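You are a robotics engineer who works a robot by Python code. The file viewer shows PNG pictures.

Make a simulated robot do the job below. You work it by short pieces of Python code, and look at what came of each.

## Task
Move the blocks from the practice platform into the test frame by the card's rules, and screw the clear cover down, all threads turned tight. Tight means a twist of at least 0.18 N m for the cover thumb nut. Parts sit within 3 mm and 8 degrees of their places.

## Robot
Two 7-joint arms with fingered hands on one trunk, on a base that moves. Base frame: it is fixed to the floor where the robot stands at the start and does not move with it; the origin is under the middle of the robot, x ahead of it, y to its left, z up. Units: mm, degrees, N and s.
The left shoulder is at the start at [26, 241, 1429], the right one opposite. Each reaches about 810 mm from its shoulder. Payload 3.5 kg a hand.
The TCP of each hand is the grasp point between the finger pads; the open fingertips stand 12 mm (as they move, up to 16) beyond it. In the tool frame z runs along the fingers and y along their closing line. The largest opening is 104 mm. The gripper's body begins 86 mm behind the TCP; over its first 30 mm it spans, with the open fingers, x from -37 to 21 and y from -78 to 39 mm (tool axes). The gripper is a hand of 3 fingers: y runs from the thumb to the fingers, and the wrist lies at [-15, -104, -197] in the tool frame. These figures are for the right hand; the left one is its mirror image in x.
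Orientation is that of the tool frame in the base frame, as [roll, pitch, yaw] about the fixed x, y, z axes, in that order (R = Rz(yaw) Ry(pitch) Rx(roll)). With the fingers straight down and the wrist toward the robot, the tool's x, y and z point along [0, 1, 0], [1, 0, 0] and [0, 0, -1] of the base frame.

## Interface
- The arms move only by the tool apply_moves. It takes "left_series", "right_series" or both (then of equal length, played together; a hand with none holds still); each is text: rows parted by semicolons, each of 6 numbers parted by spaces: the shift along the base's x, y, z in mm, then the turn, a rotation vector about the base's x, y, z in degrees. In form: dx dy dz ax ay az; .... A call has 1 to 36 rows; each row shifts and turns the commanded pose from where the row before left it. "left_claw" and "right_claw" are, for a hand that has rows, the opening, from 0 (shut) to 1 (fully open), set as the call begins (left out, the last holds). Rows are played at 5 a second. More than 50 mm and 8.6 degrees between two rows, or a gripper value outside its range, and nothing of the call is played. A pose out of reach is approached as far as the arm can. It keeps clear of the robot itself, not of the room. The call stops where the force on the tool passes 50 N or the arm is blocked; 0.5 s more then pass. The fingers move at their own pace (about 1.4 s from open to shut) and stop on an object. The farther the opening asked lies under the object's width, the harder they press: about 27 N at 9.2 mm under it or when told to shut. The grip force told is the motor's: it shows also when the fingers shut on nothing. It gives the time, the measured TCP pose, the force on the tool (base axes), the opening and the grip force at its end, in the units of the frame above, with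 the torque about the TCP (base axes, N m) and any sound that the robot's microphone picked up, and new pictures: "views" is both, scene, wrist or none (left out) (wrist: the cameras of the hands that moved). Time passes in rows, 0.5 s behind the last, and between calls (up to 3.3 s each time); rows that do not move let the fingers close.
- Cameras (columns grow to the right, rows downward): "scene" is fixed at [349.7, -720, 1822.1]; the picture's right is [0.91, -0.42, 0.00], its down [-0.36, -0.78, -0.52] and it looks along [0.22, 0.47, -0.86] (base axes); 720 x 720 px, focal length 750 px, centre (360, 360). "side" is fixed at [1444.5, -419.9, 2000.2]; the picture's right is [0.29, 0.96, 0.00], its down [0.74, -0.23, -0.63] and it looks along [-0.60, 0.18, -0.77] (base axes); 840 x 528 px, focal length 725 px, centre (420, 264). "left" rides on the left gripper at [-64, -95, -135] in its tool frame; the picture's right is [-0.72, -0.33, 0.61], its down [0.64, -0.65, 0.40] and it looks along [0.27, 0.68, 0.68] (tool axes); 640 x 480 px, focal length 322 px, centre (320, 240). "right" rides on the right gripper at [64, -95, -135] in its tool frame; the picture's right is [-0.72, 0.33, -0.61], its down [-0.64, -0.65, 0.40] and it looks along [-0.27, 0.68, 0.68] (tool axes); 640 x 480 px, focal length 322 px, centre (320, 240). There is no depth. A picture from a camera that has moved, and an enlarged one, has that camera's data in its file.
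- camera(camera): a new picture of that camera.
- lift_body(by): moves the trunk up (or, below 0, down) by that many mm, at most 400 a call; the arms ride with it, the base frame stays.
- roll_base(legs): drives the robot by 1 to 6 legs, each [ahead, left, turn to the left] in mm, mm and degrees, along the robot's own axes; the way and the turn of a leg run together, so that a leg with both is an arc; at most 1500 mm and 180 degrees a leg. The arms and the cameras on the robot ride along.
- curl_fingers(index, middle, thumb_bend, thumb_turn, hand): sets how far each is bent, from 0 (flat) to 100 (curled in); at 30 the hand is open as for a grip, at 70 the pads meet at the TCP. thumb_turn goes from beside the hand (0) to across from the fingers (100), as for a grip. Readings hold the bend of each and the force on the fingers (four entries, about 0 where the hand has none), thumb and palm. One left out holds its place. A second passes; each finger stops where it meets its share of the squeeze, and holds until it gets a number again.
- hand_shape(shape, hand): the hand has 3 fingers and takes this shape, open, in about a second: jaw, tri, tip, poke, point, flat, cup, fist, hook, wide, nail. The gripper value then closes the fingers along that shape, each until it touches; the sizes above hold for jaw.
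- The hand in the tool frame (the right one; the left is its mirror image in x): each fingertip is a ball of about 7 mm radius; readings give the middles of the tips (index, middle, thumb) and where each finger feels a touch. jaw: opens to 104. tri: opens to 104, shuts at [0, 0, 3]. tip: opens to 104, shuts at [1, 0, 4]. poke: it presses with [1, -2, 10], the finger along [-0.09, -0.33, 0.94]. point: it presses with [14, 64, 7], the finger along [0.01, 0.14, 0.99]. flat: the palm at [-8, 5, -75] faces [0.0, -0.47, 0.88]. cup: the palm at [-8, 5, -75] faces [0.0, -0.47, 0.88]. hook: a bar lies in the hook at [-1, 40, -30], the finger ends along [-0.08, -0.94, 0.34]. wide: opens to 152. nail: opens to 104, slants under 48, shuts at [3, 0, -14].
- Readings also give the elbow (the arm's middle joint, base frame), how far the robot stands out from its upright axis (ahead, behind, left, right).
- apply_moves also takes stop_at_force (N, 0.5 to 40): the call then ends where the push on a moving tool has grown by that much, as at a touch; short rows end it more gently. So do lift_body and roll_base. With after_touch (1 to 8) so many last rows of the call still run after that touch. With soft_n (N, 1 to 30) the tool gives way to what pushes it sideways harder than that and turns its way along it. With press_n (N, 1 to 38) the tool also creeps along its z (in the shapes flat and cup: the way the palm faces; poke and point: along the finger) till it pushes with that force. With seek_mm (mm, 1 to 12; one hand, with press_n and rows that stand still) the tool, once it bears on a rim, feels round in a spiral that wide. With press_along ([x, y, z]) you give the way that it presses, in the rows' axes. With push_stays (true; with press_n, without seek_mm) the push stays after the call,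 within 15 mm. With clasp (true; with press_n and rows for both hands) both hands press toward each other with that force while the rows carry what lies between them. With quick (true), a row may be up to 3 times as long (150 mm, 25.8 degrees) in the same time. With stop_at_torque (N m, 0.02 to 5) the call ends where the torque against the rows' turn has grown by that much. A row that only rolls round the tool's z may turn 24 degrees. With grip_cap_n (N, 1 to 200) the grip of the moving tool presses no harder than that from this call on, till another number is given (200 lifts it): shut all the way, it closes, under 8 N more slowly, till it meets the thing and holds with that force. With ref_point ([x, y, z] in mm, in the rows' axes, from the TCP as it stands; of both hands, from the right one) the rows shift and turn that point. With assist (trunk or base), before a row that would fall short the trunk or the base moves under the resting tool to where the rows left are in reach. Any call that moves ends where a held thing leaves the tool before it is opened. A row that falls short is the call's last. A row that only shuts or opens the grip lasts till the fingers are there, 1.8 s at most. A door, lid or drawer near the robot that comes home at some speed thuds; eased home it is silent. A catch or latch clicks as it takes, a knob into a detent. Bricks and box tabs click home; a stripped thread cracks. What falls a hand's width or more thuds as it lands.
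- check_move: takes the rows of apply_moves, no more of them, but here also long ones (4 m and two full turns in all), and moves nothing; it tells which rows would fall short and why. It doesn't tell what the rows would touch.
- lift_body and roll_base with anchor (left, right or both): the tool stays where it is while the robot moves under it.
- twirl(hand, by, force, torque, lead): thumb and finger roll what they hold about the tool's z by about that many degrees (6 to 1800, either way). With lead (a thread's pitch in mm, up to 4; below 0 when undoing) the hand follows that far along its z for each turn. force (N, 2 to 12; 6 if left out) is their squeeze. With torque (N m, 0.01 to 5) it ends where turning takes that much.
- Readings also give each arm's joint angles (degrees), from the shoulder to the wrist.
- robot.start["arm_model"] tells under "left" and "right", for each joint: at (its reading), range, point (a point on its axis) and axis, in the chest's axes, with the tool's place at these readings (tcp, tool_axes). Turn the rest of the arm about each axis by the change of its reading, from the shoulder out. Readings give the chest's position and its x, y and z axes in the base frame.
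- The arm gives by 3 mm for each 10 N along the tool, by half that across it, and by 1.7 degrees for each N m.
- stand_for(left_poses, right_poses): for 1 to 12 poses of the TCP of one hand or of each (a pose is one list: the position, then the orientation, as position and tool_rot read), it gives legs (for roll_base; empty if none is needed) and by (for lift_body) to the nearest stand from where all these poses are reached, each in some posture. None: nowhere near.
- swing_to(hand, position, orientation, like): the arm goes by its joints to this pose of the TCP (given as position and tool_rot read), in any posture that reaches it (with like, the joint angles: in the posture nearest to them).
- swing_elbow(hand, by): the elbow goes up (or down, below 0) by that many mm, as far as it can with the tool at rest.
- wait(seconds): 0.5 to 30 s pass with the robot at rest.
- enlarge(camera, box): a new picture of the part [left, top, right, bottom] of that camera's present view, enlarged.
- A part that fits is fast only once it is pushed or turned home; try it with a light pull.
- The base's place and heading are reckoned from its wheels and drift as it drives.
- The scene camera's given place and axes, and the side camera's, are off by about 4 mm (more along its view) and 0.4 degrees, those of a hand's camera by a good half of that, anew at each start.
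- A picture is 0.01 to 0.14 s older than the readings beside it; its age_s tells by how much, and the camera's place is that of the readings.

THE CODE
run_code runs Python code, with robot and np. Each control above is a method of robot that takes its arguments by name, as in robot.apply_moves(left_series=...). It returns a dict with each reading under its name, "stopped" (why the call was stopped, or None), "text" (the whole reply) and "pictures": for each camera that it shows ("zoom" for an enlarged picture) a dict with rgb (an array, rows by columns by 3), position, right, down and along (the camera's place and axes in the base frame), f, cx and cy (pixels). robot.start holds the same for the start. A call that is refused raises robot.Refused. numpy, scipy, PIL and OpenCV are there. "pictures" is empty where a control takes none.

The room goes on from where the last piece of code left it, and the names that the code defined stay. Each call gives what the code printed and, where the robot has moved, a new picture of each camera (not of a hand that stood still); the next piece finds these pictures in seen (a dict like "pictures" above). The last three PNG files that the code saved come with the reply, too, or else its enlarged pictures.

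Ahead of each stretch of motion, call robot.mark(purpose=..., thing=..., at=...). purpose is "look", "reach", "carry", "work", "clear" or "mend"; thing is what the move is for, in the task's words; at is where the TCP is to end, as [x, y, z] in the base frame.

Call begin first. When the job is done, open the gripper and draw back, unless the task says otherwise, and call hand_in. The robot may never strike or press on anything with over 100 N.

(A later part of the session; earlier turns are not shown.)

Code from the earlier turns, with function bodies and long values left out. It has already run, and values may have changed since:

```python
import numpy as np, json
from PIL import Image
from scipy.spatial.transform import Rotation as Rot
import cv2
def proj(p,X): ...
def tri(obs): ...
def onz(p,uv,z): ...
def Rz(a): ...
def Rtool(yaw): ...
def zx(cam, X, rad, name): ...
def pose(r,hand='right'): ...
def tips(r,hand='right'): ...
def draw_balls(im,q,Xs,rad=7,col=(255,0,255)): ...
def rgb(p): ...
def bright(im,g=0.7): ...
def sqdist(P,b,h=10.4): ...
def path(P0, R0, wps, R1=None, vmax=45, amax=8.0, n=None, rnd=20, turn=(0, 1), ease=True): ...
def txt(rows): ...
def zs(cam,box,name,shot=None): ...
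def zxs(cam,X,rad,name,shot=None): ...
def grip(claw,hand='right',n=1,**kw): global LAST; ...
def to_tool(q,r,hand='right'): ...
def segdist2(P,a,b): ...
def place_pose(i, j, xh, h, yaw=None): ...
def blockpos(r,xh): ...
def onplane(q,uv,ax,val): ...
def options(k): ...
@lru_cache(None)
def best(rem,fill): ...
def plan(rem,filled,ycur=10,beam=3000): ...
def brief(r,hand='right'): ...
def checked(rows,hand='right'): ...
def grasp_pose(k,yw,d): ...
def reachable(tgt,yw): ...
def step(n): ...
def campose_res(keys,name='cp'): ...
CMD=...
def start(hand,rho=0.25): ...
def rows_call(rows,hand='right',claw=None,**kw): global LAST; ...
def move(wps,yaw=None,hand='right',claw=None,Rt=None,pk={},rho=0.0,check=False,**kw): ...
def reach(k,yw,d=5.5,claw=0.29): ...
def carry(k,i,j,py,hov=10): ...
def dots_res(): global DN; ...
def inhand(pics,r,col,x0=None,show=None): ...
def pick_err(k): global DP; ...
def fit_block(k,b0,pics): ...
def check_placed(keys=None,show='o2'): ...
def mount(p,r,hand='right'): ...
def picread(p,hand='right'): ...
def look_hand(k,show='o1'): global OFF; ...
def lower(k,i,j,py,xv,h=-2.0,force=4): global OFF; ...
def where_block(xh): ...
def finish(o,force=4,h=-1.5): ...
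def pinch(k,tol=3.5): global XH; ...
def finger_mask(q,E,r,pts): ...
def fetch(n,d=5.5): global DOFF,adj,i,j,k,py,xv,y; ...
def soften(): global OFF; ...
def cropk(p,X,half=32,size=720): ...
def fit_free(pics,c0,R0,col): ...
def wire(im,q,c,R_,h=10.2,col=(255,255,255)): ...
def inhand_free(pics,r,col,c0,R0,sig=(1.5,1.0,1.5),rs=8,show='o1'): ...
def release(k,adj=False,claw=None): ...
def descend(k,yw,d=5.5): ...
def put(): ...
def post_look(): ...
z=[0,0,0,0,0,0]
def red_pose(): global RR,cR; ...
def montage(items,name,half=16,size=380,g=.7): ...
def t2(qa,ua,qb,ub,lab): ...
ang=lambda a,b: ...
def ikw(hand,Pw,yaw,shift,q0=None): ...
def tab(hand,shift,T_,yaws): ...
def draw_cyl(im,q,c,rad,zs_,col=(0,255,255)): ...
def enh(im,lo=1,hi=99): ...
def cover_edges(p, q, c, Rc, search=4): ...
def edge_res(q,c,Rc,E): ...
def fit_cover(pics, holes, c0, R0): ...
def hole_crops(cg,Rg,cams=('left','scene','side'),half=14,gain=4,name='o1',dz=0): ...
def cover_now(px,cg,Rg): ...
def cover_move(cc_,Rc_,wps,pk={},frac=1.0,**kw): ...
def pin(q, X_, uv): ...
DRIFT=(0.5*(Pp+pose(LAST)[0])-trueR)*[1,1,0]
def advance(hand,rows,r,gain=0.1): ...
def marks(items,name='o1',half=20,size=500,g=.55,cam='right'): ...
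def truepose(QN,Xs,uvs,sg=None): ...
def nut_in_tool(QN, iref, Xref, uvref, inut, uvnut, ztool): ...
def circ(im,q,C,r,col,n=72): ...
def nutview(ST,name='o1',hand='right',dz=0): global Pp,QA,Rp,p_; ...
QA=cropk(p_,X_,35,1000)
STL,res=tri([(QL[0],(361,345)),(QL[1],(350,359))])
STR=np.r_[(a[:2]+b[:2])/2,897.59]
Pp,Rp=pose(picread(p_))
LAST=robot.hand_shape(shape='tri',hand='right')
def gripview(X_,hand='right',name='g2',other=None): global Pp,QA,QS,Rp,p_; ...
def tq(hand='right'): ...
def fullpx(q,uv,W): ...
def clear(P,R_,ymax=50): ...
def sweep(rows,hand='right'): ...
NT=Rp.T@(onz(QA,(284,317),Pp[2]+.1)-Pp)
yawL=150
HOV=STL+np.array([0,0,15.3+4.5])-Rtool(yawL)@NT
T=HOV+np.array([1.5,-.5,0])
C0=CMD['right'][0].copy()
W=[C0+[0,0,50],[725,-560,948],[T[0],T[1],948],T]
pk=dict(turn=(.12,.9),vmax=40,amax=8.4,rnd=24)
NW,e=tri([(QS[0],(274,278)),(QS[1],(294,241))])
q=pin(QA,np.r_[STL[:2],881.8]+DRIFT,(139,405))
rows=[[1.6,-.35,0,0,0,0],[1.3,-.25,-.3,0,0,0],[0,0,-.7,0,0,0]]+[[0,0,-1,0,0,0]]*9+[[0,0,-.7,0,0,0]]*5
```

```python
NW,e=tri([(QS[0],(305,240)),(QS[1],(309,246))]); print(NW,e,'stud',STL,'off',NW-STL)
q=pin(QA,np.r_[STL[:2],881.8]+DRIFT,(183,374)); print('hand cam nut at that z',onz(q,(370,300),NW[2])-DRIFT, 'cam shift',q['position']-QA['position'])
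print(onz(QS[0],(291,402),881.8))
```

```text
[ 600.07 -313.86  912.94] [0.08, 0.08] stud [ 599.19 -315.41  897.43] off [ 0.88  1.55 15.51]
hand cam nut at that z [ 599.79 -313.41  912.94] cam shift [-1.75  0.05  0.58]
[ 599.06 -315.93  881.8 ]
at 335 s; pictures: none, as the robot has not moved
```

```python
rows=[[-.4,-.9,.15,0,0,0],[-.35,-.8,0,0,0,0],[0,0,-.5,0,0,0]]+[[0,0,-1,0,0,0]]*7+[[0,0,-.7,0,0,0]]*5
rows_call(rows,stop_at_force=2.5); print(LAST['stopped']); tq()
gripview(np.r_[STL[:2],903.5],name='g2')
```

```text
e [0.08 1.6  0.  ] t=336.8 P=[ 601.7 -316.4  911.6] rot=[179.7, 0.1, -120.8] F=[-0.5, 0.1, -0.6] w=17.1 gf=8.7 ff=[3.3, 5.0, 0.0, 0.1, 7.1, 0.0] tips=[9.0, 13.6, 4.1],[-1.5, -18.2, 3.4] stopped in row 6 (right hand): the force on the tool changed by as much as was asked; the  
stopped in row 6 (right hand): the force on the tool changed by as much as was asked; the commanded pose now lies on the row's line, as far along as the tool got
   torque [0.0, -0.02, 0.01] touch [[6.1, 10.4, 4.5], [-6.8, 10.5, 4.2], [-0.7, -13.2, 2.4]] tips [[9.0, 13.6, 4.1], [-9.0, 14.8, 3.7], [-1.5, -18.2, 3.4]]
pic pose [ 600.6  -316.15  911.08]
at 337 s; pictures: scene, side, g2.png
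```

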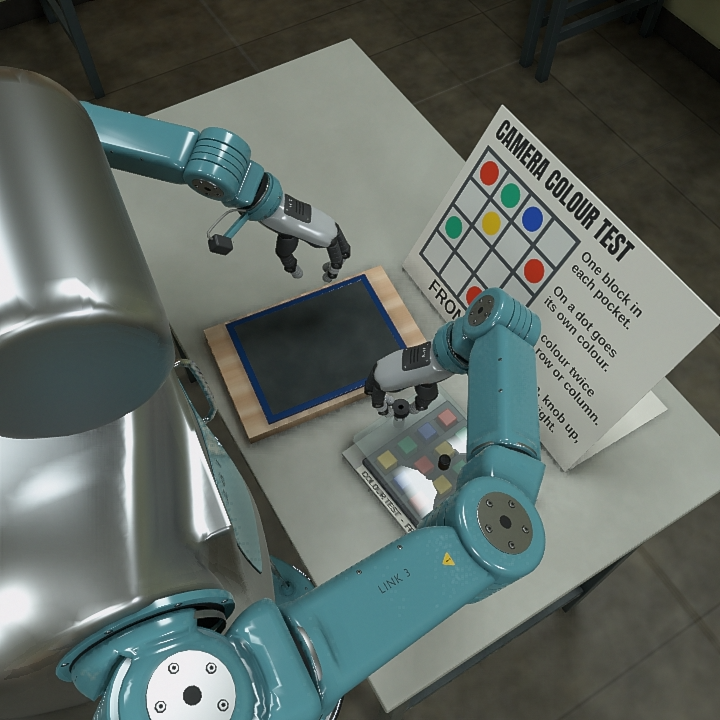

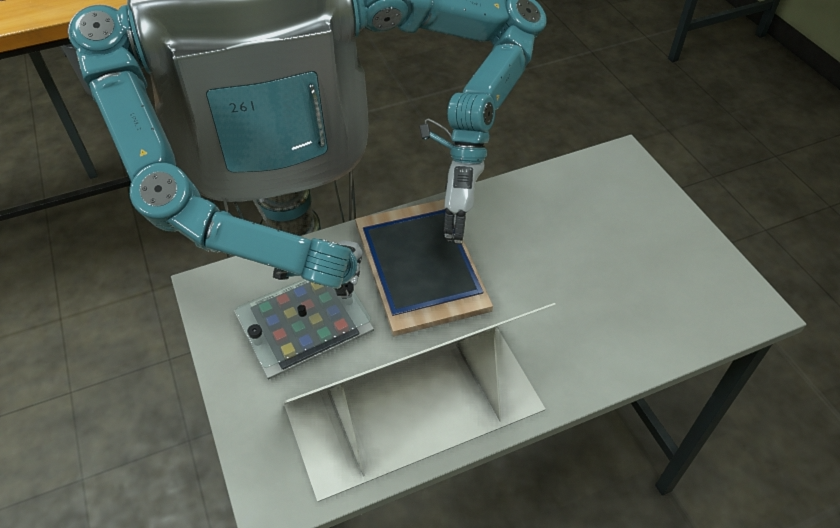

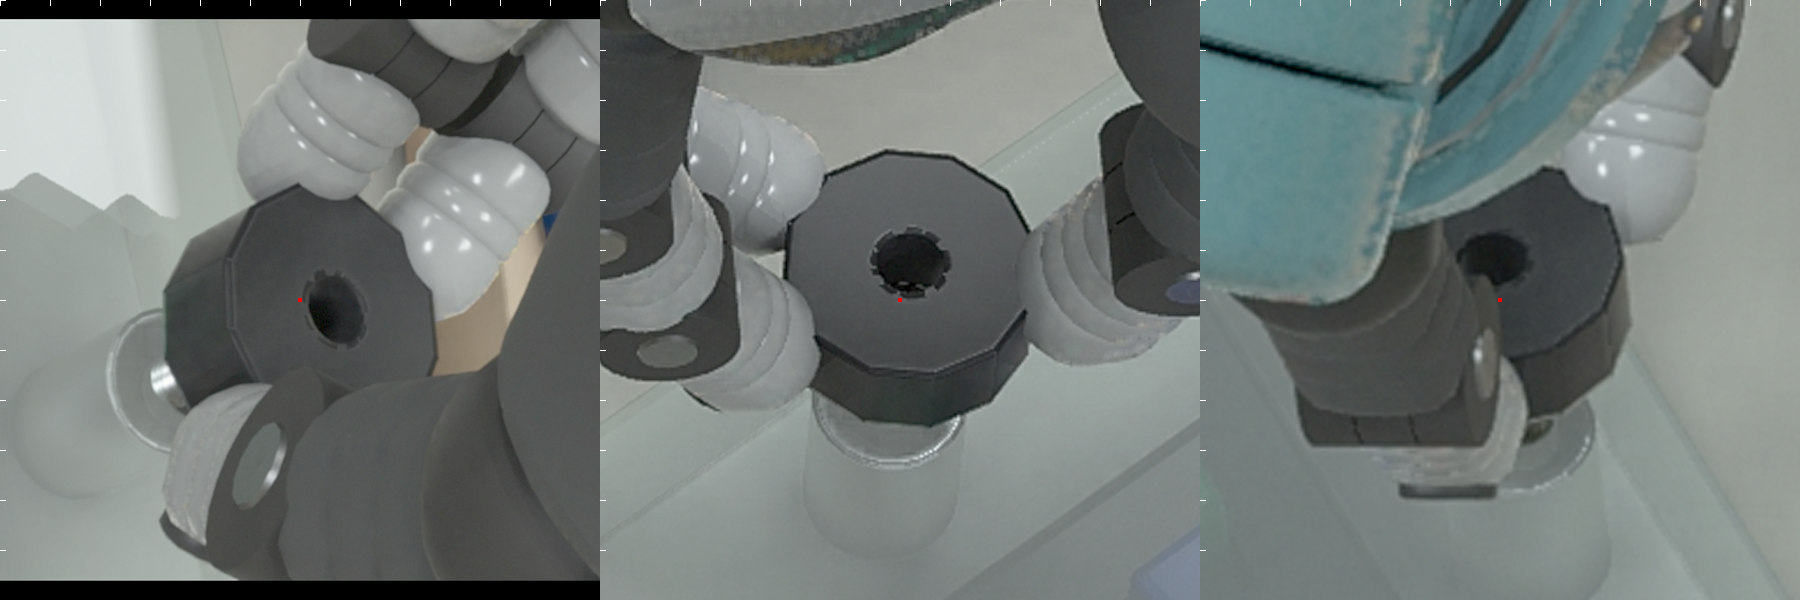

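```python
NW,e=tri([(QS[0],(310,262)),(QS[1],(294,257))]); print(NW,e,'stud',STL,'off',NW-STL)
def nutdraw(q,C,n,yaw,im):
    n=np.array(n,float)/np.linalg.norm(n); a=np.cross([0,1,0],n); a/=np.linalg.norm(a); b=np.cross(n,a)
    for h,r in((0,12.6),(11.3,12.9)):
        pts=[proj(q,C-n*h+r*(a*np.cos(t)+b*np.sin(t))) for t in np.radians(yaw+np.arange(13)*30)]
        for u in pts: cv2.circle(im,(int(u[0]*2),int(u[1]*2)),3,(255,0,0) if h==0 else (0,255,0),-1)
    return im
V=[(287,151),(354,156),(410,192),(427,311),(394,349),(336,370),(268,368),(215,334),(187,280),(189,223),(226,178)]
an=np.array([np.degrees(np.arctan2(*(onz(QS[0],v,NW[2])-NW)[[1,0]])) for v in V]); ya=np.median(np.mod(an,30)); print(np.mod(an,30).round(1),[round(np.linalg.norm(onz(QS[0],v,NW[2])-NW),2) for v in V])
ims=[nutdraw(q,NW,[0,0,1],ya,cv2.resize(bright(q['rgb'],.5),(1200,1200),interpolation=cv2.INTER_CUBIC))[200:1000,200:1000] for q in QS]
Image.fromarray(np.hstack(ims)).save('g1.png')
```

```text
[ 599.83 -315.52  911.41] [0.01, 0.01] stud [ 599.19 -315.41  897.43] off [ 0.64 -0.11 13.98]
[14.2 13.7 13.   9.9 15.1 15.8 14.4 15.  14.6 15.2 16.1] [np.float64(12.63), np.float64(12.82), np.float64(12.87), np.float64(12.66), np.float64(12.55), np.float64(12.17), np.float64(12.58), np.float64(12.52), np.float64(12.44), np.float64(12.71), np.float64(12.45)]
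at 337 s; pictures: g1.png
```

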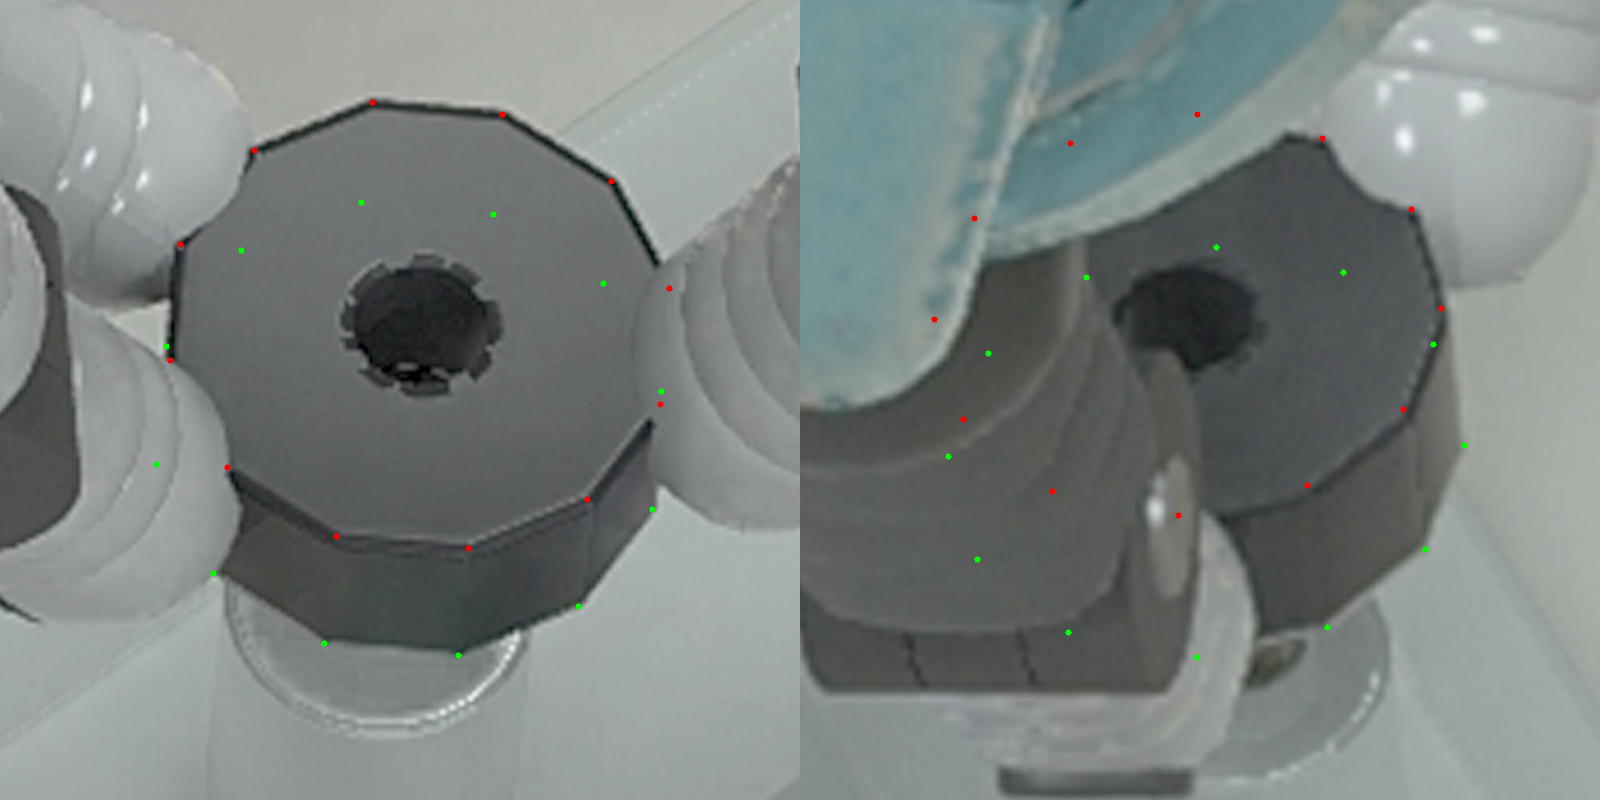

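```python
rows=[[-.65,.1,0,0,0,0],[0,0,-.5,0,0,0]]+[[0,0,-.9,0,0,0]]*6+[[0,0,-.7,0,0,0]]*5
rows_call(rows,stop_at_force=3.5); print(LAST['stopped']); tq()
gripview(np.r_[STL[:2],903.5],name='g2')
```

```text
e [-1.08  1.64  2.5 ] t=339.8 P=[ 599.9 -316.1  904.7] rot=[179.7, 0.1, -120.7] F=[0.7, -0.3, 1.4] w=17.4 gf=9.3 ff=[3.6, 5.0, 0.0, 0.0, 7.4, 0.0] tips=[9.0, 13.6, 4.1],[-0.2, -17.8, 2.7]  
None
   torque [0.04, 0.03, 0.05] touch [[4.6, 9.9, 3.9], [-6.6, 11.6, 4.2], [-1.6, -13.4, 3.2]] tips [[9.0, 13.6, 4.1], [-9.0, 14.8, 3.7], [-0.2, -17.8, 2.7]]
pic pose [ 602.   -316.09  902.49]
at 340 s; pictures: scene, right, side, g2.png
```

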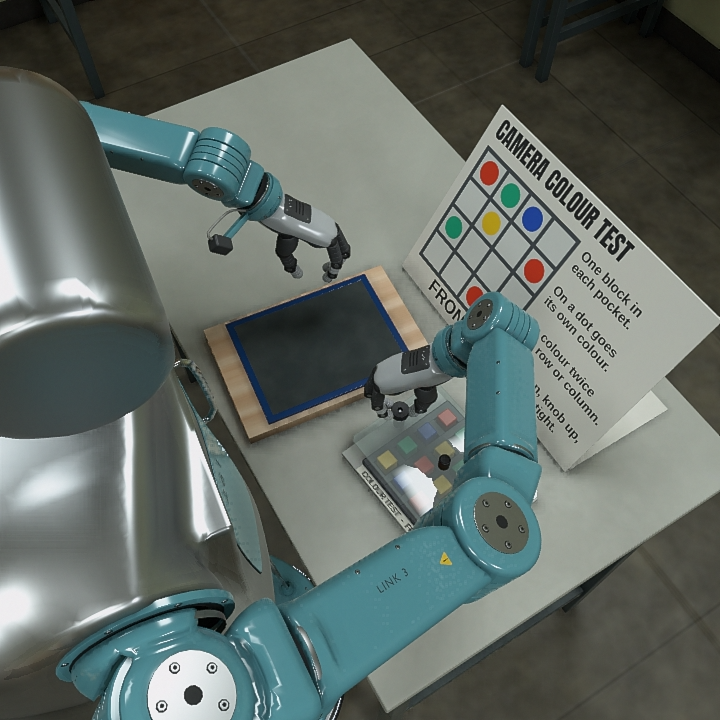

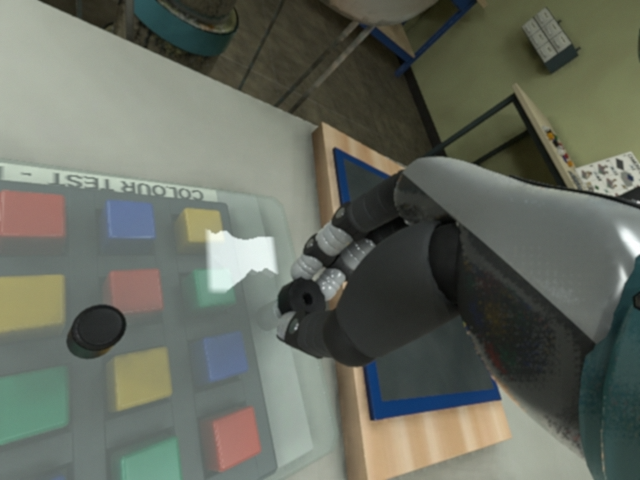

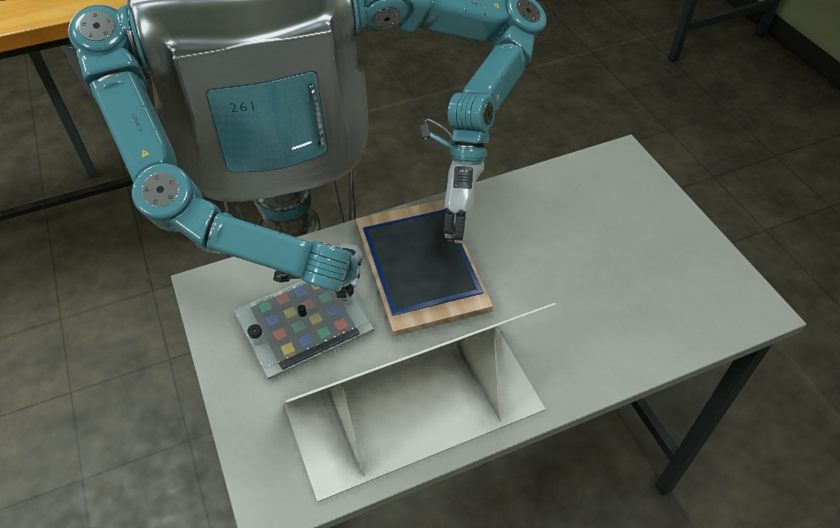

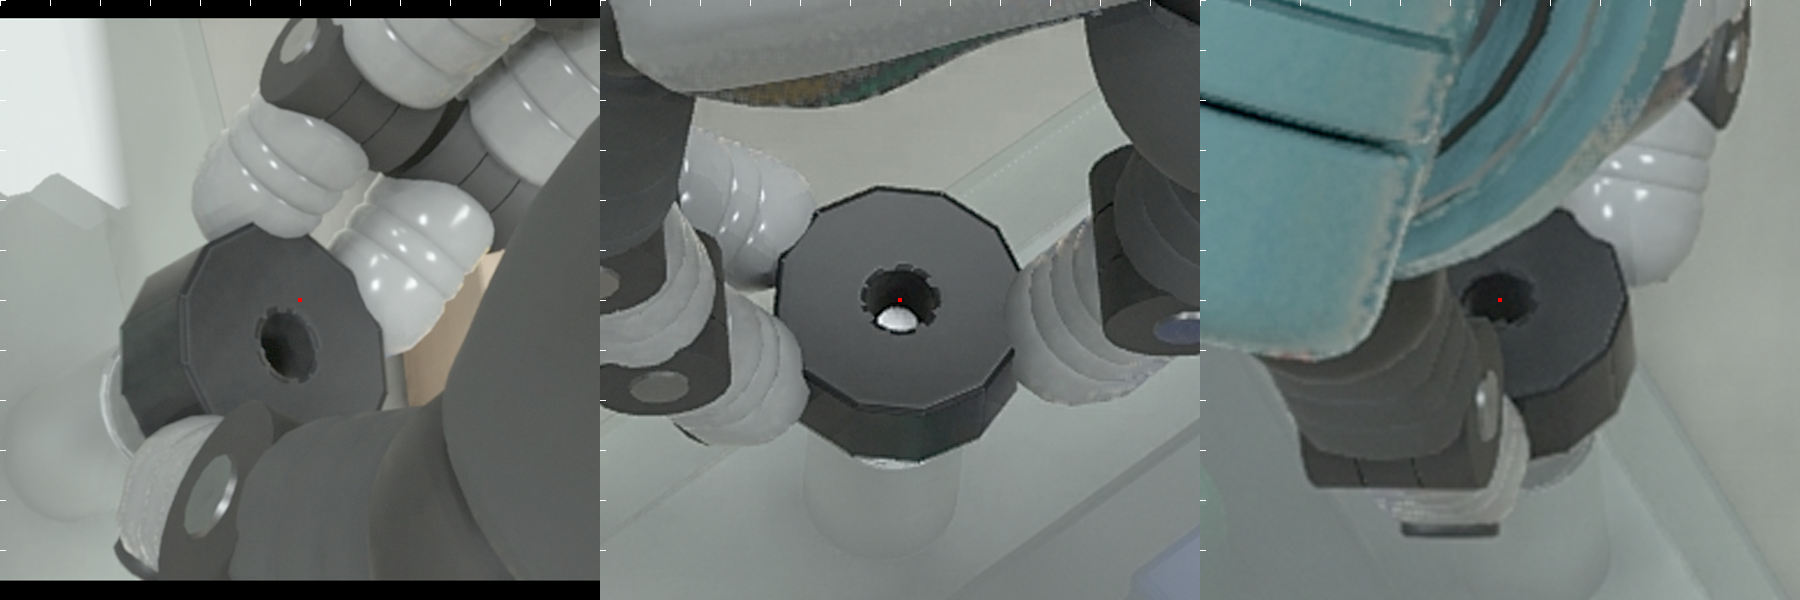

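```python
def stroke_rows(ang,n,ecc=-0.8,lead=1.0,extra=0.0,hand='right'):
    R_=CMD[hand][1]; e0=R_@np.array([0,ecc,0]); rows=[]; prev=np.zeros(3)
    for k in range(1,n+1):
        a=ang*k/n; p=e0-Rz(a)@e0+np.array([0,0,lead*a/360+extra*k/n]); rows.append(np.r_[p-prev,0,0,ang/n]); prev=p
    return np.array(rows)
P,R_=pose(LAST); print(CMD['right'][0], np.degrees(Rot.from_matrix(R_@CMD['right'][1].T).as_rotvec()))
robot.mark(purpose='work',thing='cover thumb nut',at=[601,-316,903])
rows=stroke_rows(-180,22); checked(rows,'right')
rows_call(rows,stop_at_torque=0.09); print(LAST['stopped']); tq()
gripview(np.r_[STL[:2],903.2],name='g2',other=np.r_[STR[:2],901.1])
```

```text
[ 599.71 -316.22  902.45] [ 0.1   0.09 -0.26]
e [0.65 0.78 0.75] t=344.7 P=[ 602.9 -317.6  902.7] rot=[179.5, 0.0, 59.5] F=[0.2, 1.5, -0.1] w=18.0 gf=9.3 ff=[4.2, 4.9, 0.1, 0.0, 7.4, 0.0] tips=[9.0, 13.6, 4.1],[-0.2, -17.8, 2.7]  
None
   torque [0.01, -0.02, 0.04] touch [[5.0, 11.2, 4.0], [-5.3, 10.7, 4.4], [0.2, -13.2, 2.7]] tips [[9.0, 13.6, 4.1], [-9.0, 14.1, 4.0], [-0.2, -17.8, 2.7]]
pic pose [ 601.79 -316.04  903.15]
at 345 s; pictures: scene, right, side, g2.png
```

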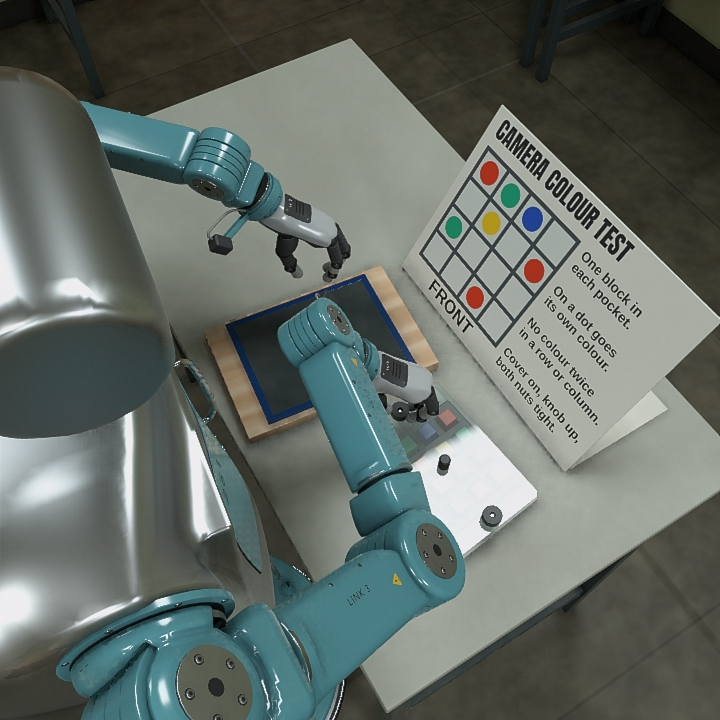

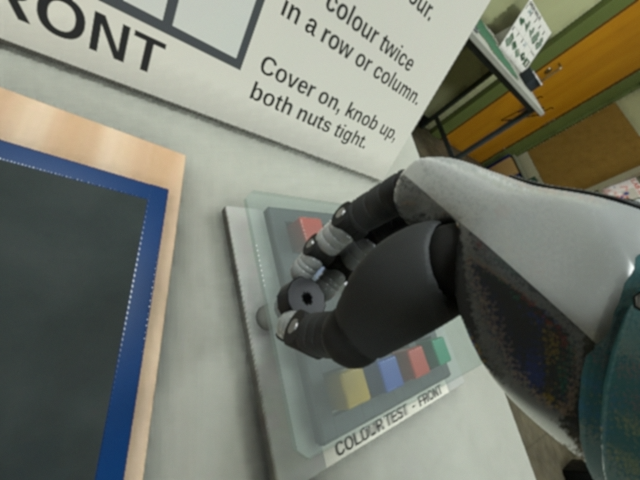

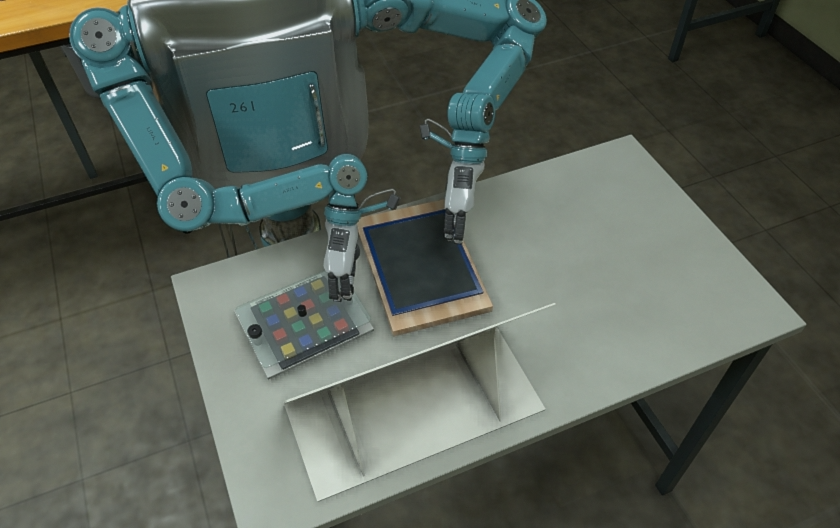

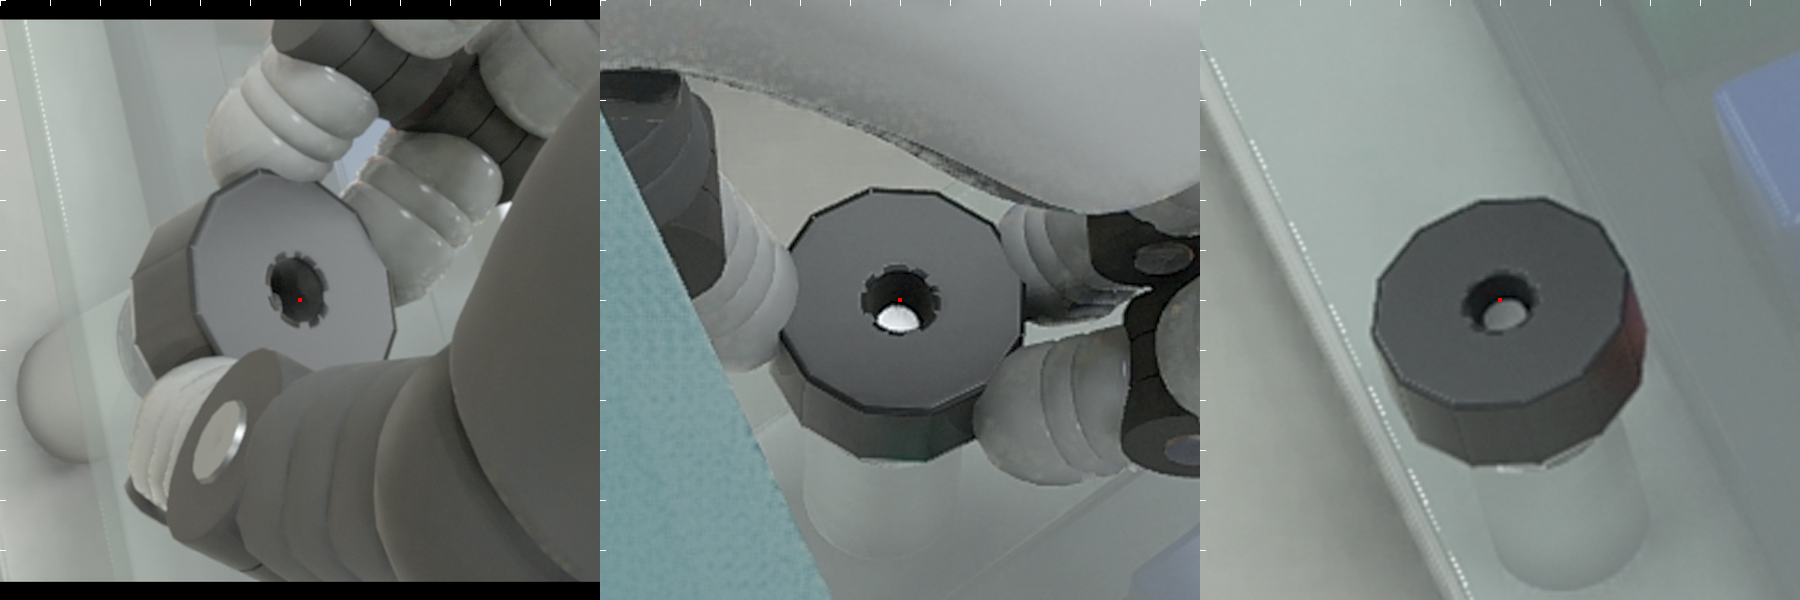

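```python
SH=rows[:,:2].sum(0); print(SH)
def back(ang=180,n=8):
    rows_call([z]+[[0,0,0,0,0,ang/n]]*n+[[-SH[0]*ang/180,-SH[1]*ang/180,0,0,0,0]],claw=.36)
def fwd(ang=180,n=22,cap=9,tor=.09):
    global SH
    rw=stroke_rows(-ang,n); rows_call(np.vstack([[z],rw]),claw=0.0,grip_cap_n=cap,stop_at_torque=tor); SH=rw[:,:2].sum(0); tq()
for k in range(3):
    back()
    if LAST['stopped']: break
    fwd()
    if LAST['stopped'] or min(LAST['right_finger forces'][i] for i in(0,1,4))<1: break
print(LAST['stopped'])
gripview(np.r_[STL[:2],901.7],name='g2',other=np.r_[STR[:2],901.1])
```

```text
[ 1.38 -0.81]
e [1.06 1.   0.27] t=348.4 P=[ 602.  -316.5  902.3] rot=[179.7, 0.1, -120.4] F=[-0.3, 0.3, -0.3] w=36.6 gf=0.1 ff=[0.0, 0.1, 0.0, 0.0, 0.0, 0.1] tips=[9.7, 25.7, 3.9],[0.5, -27.1, 2.7]  
e [-0.22  0.91  0.15] t=354.3 P=[ 602.2 -317.3  901.7] rot=[179.9, -0.2, 59.6] F=[0.3, 2.3, 0.3] w=19.7 gf=6.8 ff=[4.4, 2.6, 0.0, 0.0, 5.9, 0.1] tips=[9.1, 13.3, 3.7],[0.0, -18.5, 2.2]  
   torque [0.06, -0.01, 0.0] touch [[5.8, 10.9, 4.0], [-5.2, 10.6, 3.6], [0.7, -12.9, 1.9]] tips [[9.1, 13.3, 3.7], [-9.6, 13.7, 4.2], [0.0, -18.5, 2.2]]
e [-0.62 -0.99  1.93] t=358.0 P=[ 600.4 -318.3  903.5] rot=[179.7, 0.2, -120.2] F=[-0.8, -1.0, -0.3] w=37.9 gf=0.0 ff=[0.1, 0.0, 0.1, 0.1, 0.1, 0.0] tips=[7.3, 26.5, 4.0],[-0.2, -27.4, 3.6]  
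e [ 0.26 -0.09  1.04] t=363.7 P=[ 602.6 -318.3  902.3] rot=[179.7, 0.0, 59.4] F=[0.5, 2.0, 0.1] w=17.9 gf=8.4 ff=[3.9, 2.7, 0.1, 0.0, 5.5, 0.1] tips=[9.2, 14.6, 3.4],[0.0, -19.2, 3.0]  
   torque [0.01, -0.03, 0.03] touch [[7.2, 9.9, 4.2], [-5.4, 10.2, 3.5], [-0.7, -12.4, 3.2]] tips [[9.2, 14.6, 3.4], [-8.2, 14.1, 5.0], [0.0, -19.2, 3.0]]
e [0.02 0.31 2.34] t=367.3 P=[ 601.  -317.1  903.7] rot=[179.7, 0.3, -120.2] F=[-0.2, 0.1, -1.0] w=38.6 gf=0.1 ff=[0.0, 0.0, 0.0, 0.0, 0.0, 0.1] tips=[9.0, 26.2, 4.5],[-0.6, -27.2, 3.2]  
e [0.43 0.99 1.5 ] t=373.0 P=[ 602.8 -317.2  902.6] rot=[179.9, 0.0, 59.9] F=[-1.0, 0.5, -0.7] w=17.8 gf=9.4 ff=[4.4, 2.9, 0.0, 0.1, 7.8, 0.1] tips=[9.1, 14.4, 3.5],[0.9, -18.6, 3.2]  
   torque [-0.01, 0.04, 0.02] touch [[8.0, 9.7, 3.4], [-6.0, 8.3, 4.1], [0.4, -12.8, 2.5]] tips [[9.1, 14.4, 3.5], [-9.2, 12.7, 3.9], [0.9, -18.6, 3.2]]
None
pic pose [ 600.99 -317.12  902.83]
at 373 s; pictures: scene, side, g2.png
```

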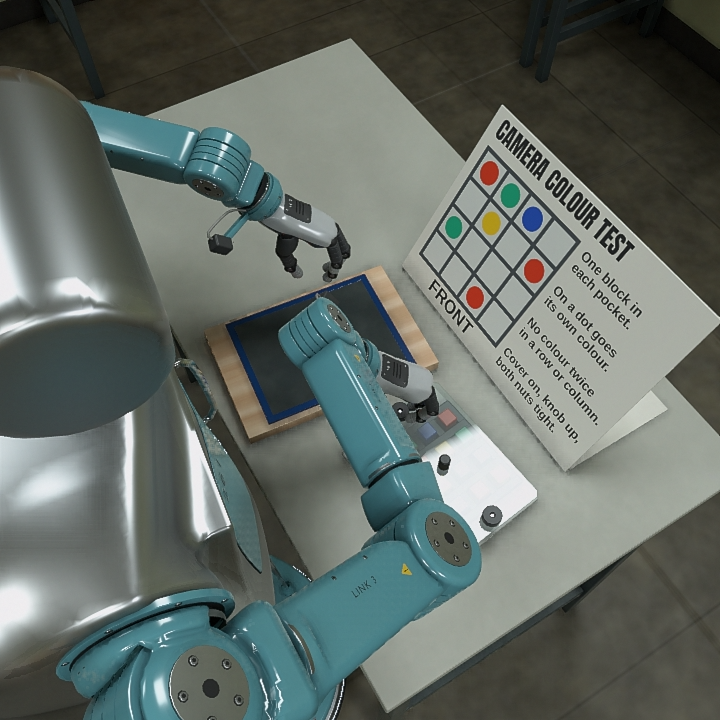

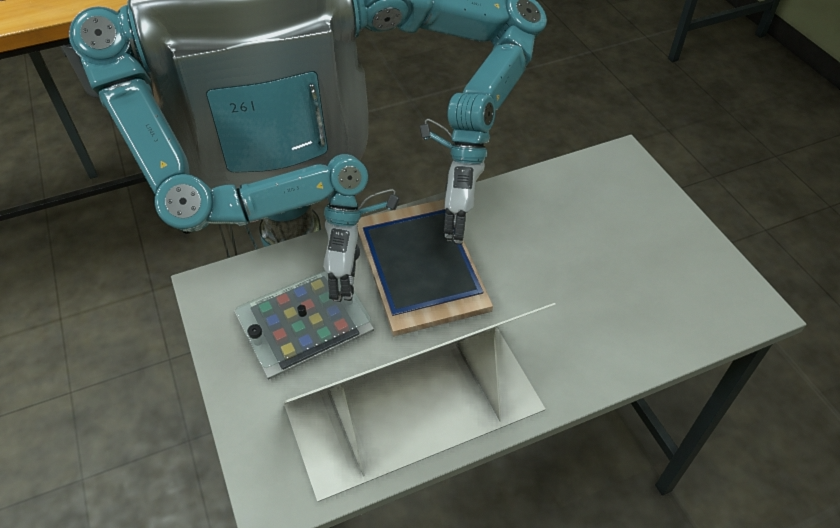

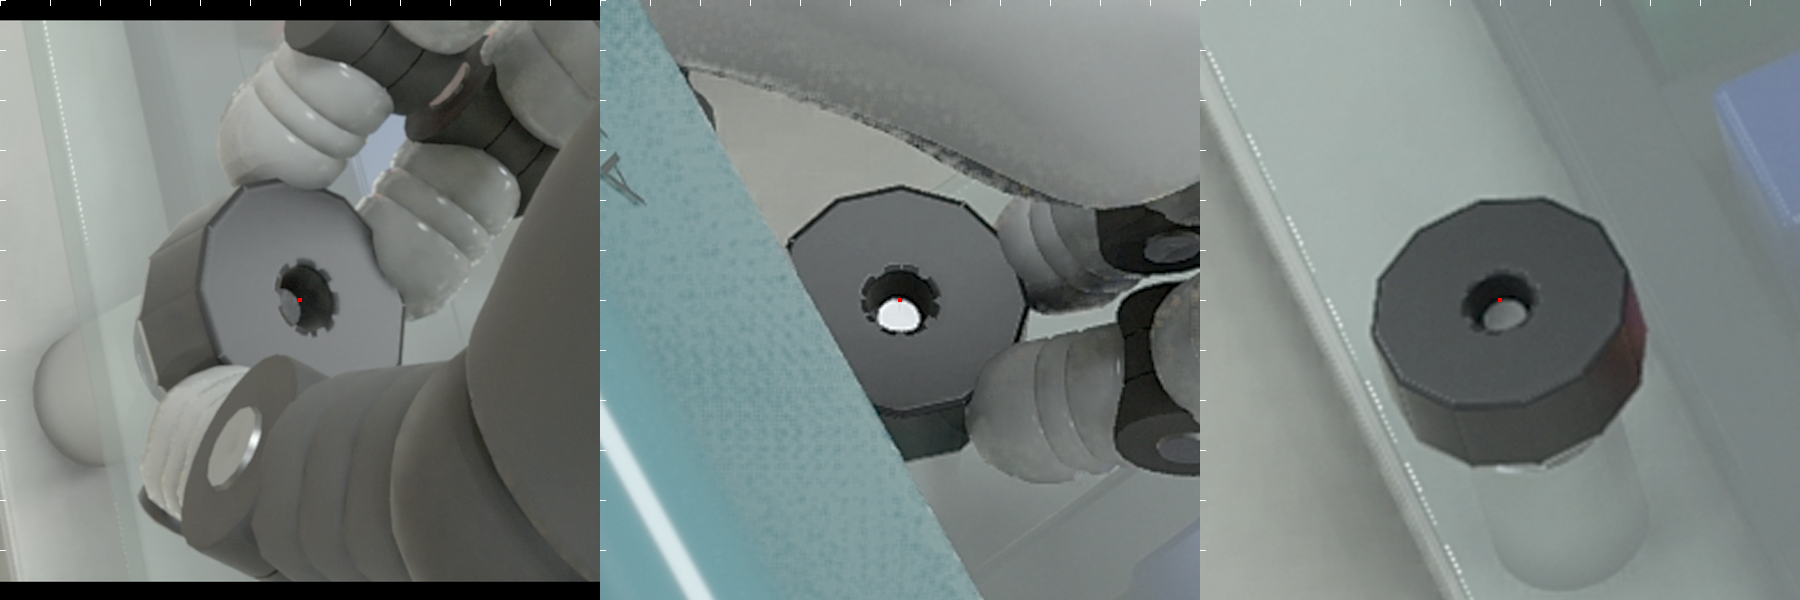

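```python
rows_call([z]+[[0,0,0,0,0,22.5]]*8+[[-SH[0],-SH[1]+.4,-.9,0,0,0]],claw=.36)
fwd()
print(LAST['stopped'])
gripview(np.r_[STL[:2],901.2],name='g2',other=np.r_[STR[:2],901.1])
```

```text
e [-0.13 -1.82  0.95] t=376.9 P=[ 600.9 -318.7  901.3] rot=[179.8, 0.3, -120.6] F=[-0.2, 0.6, 0.2] w=37.7 gf=0.1 ff=[0.0, 0.0, 0.0, 0.0, 0.0, 0.1] tips=[7.5, 24.7, 3.7],[-0.1, -27.4, 3.6]  
e [0.5  0.47 1.06] t=382.5 P=[ 602.9 -317.4  901. ] rot=[179.9, -0.1, 59.7] F=[-1.2, -0.2, -0.4] w=19.1 gf=9.3 ff=[3.8, 3.5, 0.0, 0.0, 7.7, 0.0] tips=[9.6, 14.8, 3.6],[-0.5, -17.8, 2.8]  
   torque [0.0, -0.02, 0.04] touch [[6.8, 10.4, 3.8], [-5.4, 10.0, 3.2], [0.5, -12.3, 3.2]] tips [[9.6, 14.8, 3.6], [-9.5, 14.6, 3.7], [-0.5, -17.8, 2.8]]
None
pic pose [ 601.73 -316.24  901.69]
at 382 s; pictures: scene, side, g2.png
```

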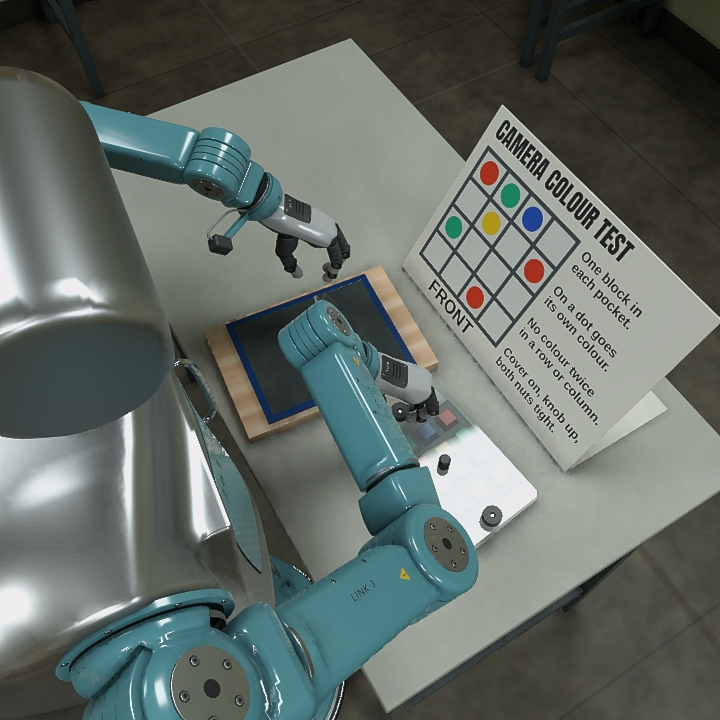

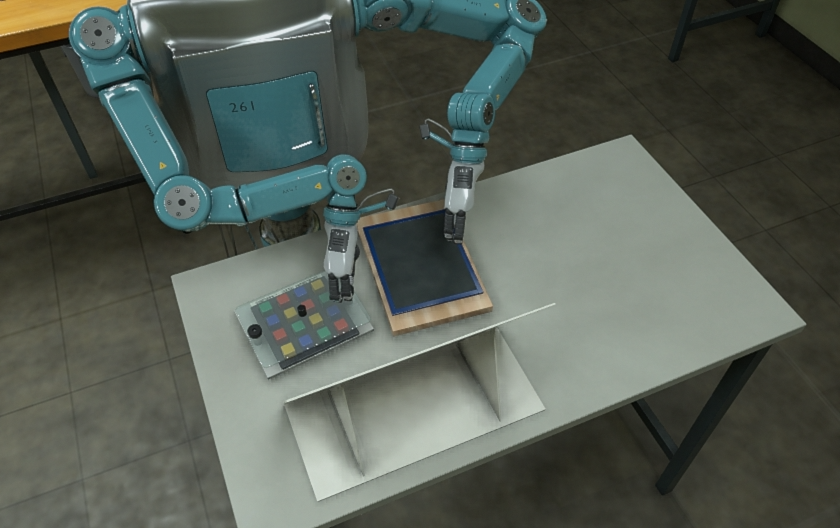

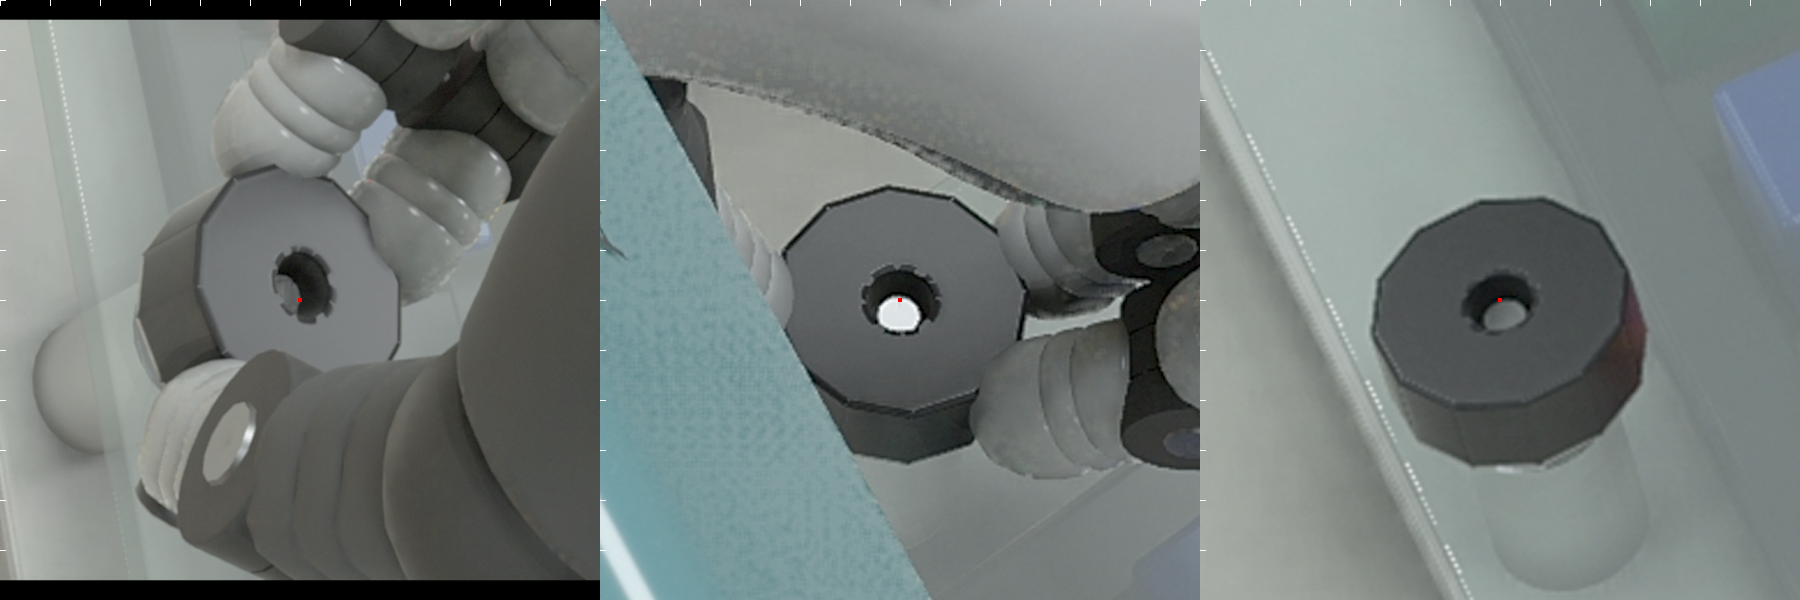

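```python
rows_call([z]+[[0,0,0,0,0,22.5]]*7+[[-SH[0]*.96+.1,-SH[1]*.96+.2,0,0,0,0]],claw=.36)
grip(0.0,grip_cap_n=24); tq()
rw=stroke_rows(-150,33); rows_call(rw,stop_at_torque=0.2); print(LAST['stopped']); tq()
gripview(np.r_[STL[:2],901.0],name='g2',other=np.r_[STR[:2],901.1])
```

```text
e [-0.52  0.45  2.55] t=385.9 P=[ 600.7 -316.4  902.6] rot=[179.7, -0.1, -142.9] F=[-0.3, -0.1, 0.6] w=38.0 gf=0.1 ff=[0.1, 0.0, 0.1, 0.1, 0.0, 0.0] tips=[7.8, 25.7, 3.9],[-0.9, -26.7, 3.2]  
t=387.5 P=[ 601.2 -317.5  900.8] rot=[179.8, -0.1, -143.0] F=[-0.5, -0.6, 0.3] w=17.6 gf=16.8 ff=[7.6, 8.2, 0.0, 0.0, 15.6, 0.1] tips=[9.1, 12.5, 3.6],[1.9, -17.4, 3.3]  
   torque [0.02, 0.04, 0.0] touch [[5.8, 10.0, 4.1], [-7.0, 10.5, 2.5], [0.6, -12.5, 2.7]] tips [[9.1, 12.5, 3.6], [-8.6, 15.3, 2.8], [1.9, -17.4, 3.3]]
e [1.61 0.75 0.51] t=394.5 P=[ 604.  -317.   900.4] rot=[179.6, -0.3, 67.4] F=[-1.5, 4.8, 0.3] w=16.2 gf=24.4 ff=[12.9, 12.2, 0.1, 0.1, 22.3, 0.0] tips=[9.7, 11.4, 3.1],[-0.8, -17.1, 2.4]  
None
   torque [-0.02, -0.01, 0.02] touch [[7.2, 10.2, 2.4], [-4.8, 12.4, 4.0], [-1.3, -11.8, 1.9]] tips [[9.7, 11.4, 3.1], [-7.6, 14.9, 3.3], [-0.8, -17.1, 2.4]]
pic pose [ 603.3  -314.55  901.01]
at 394 s; pictures: scene, right, side, g2.png
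```

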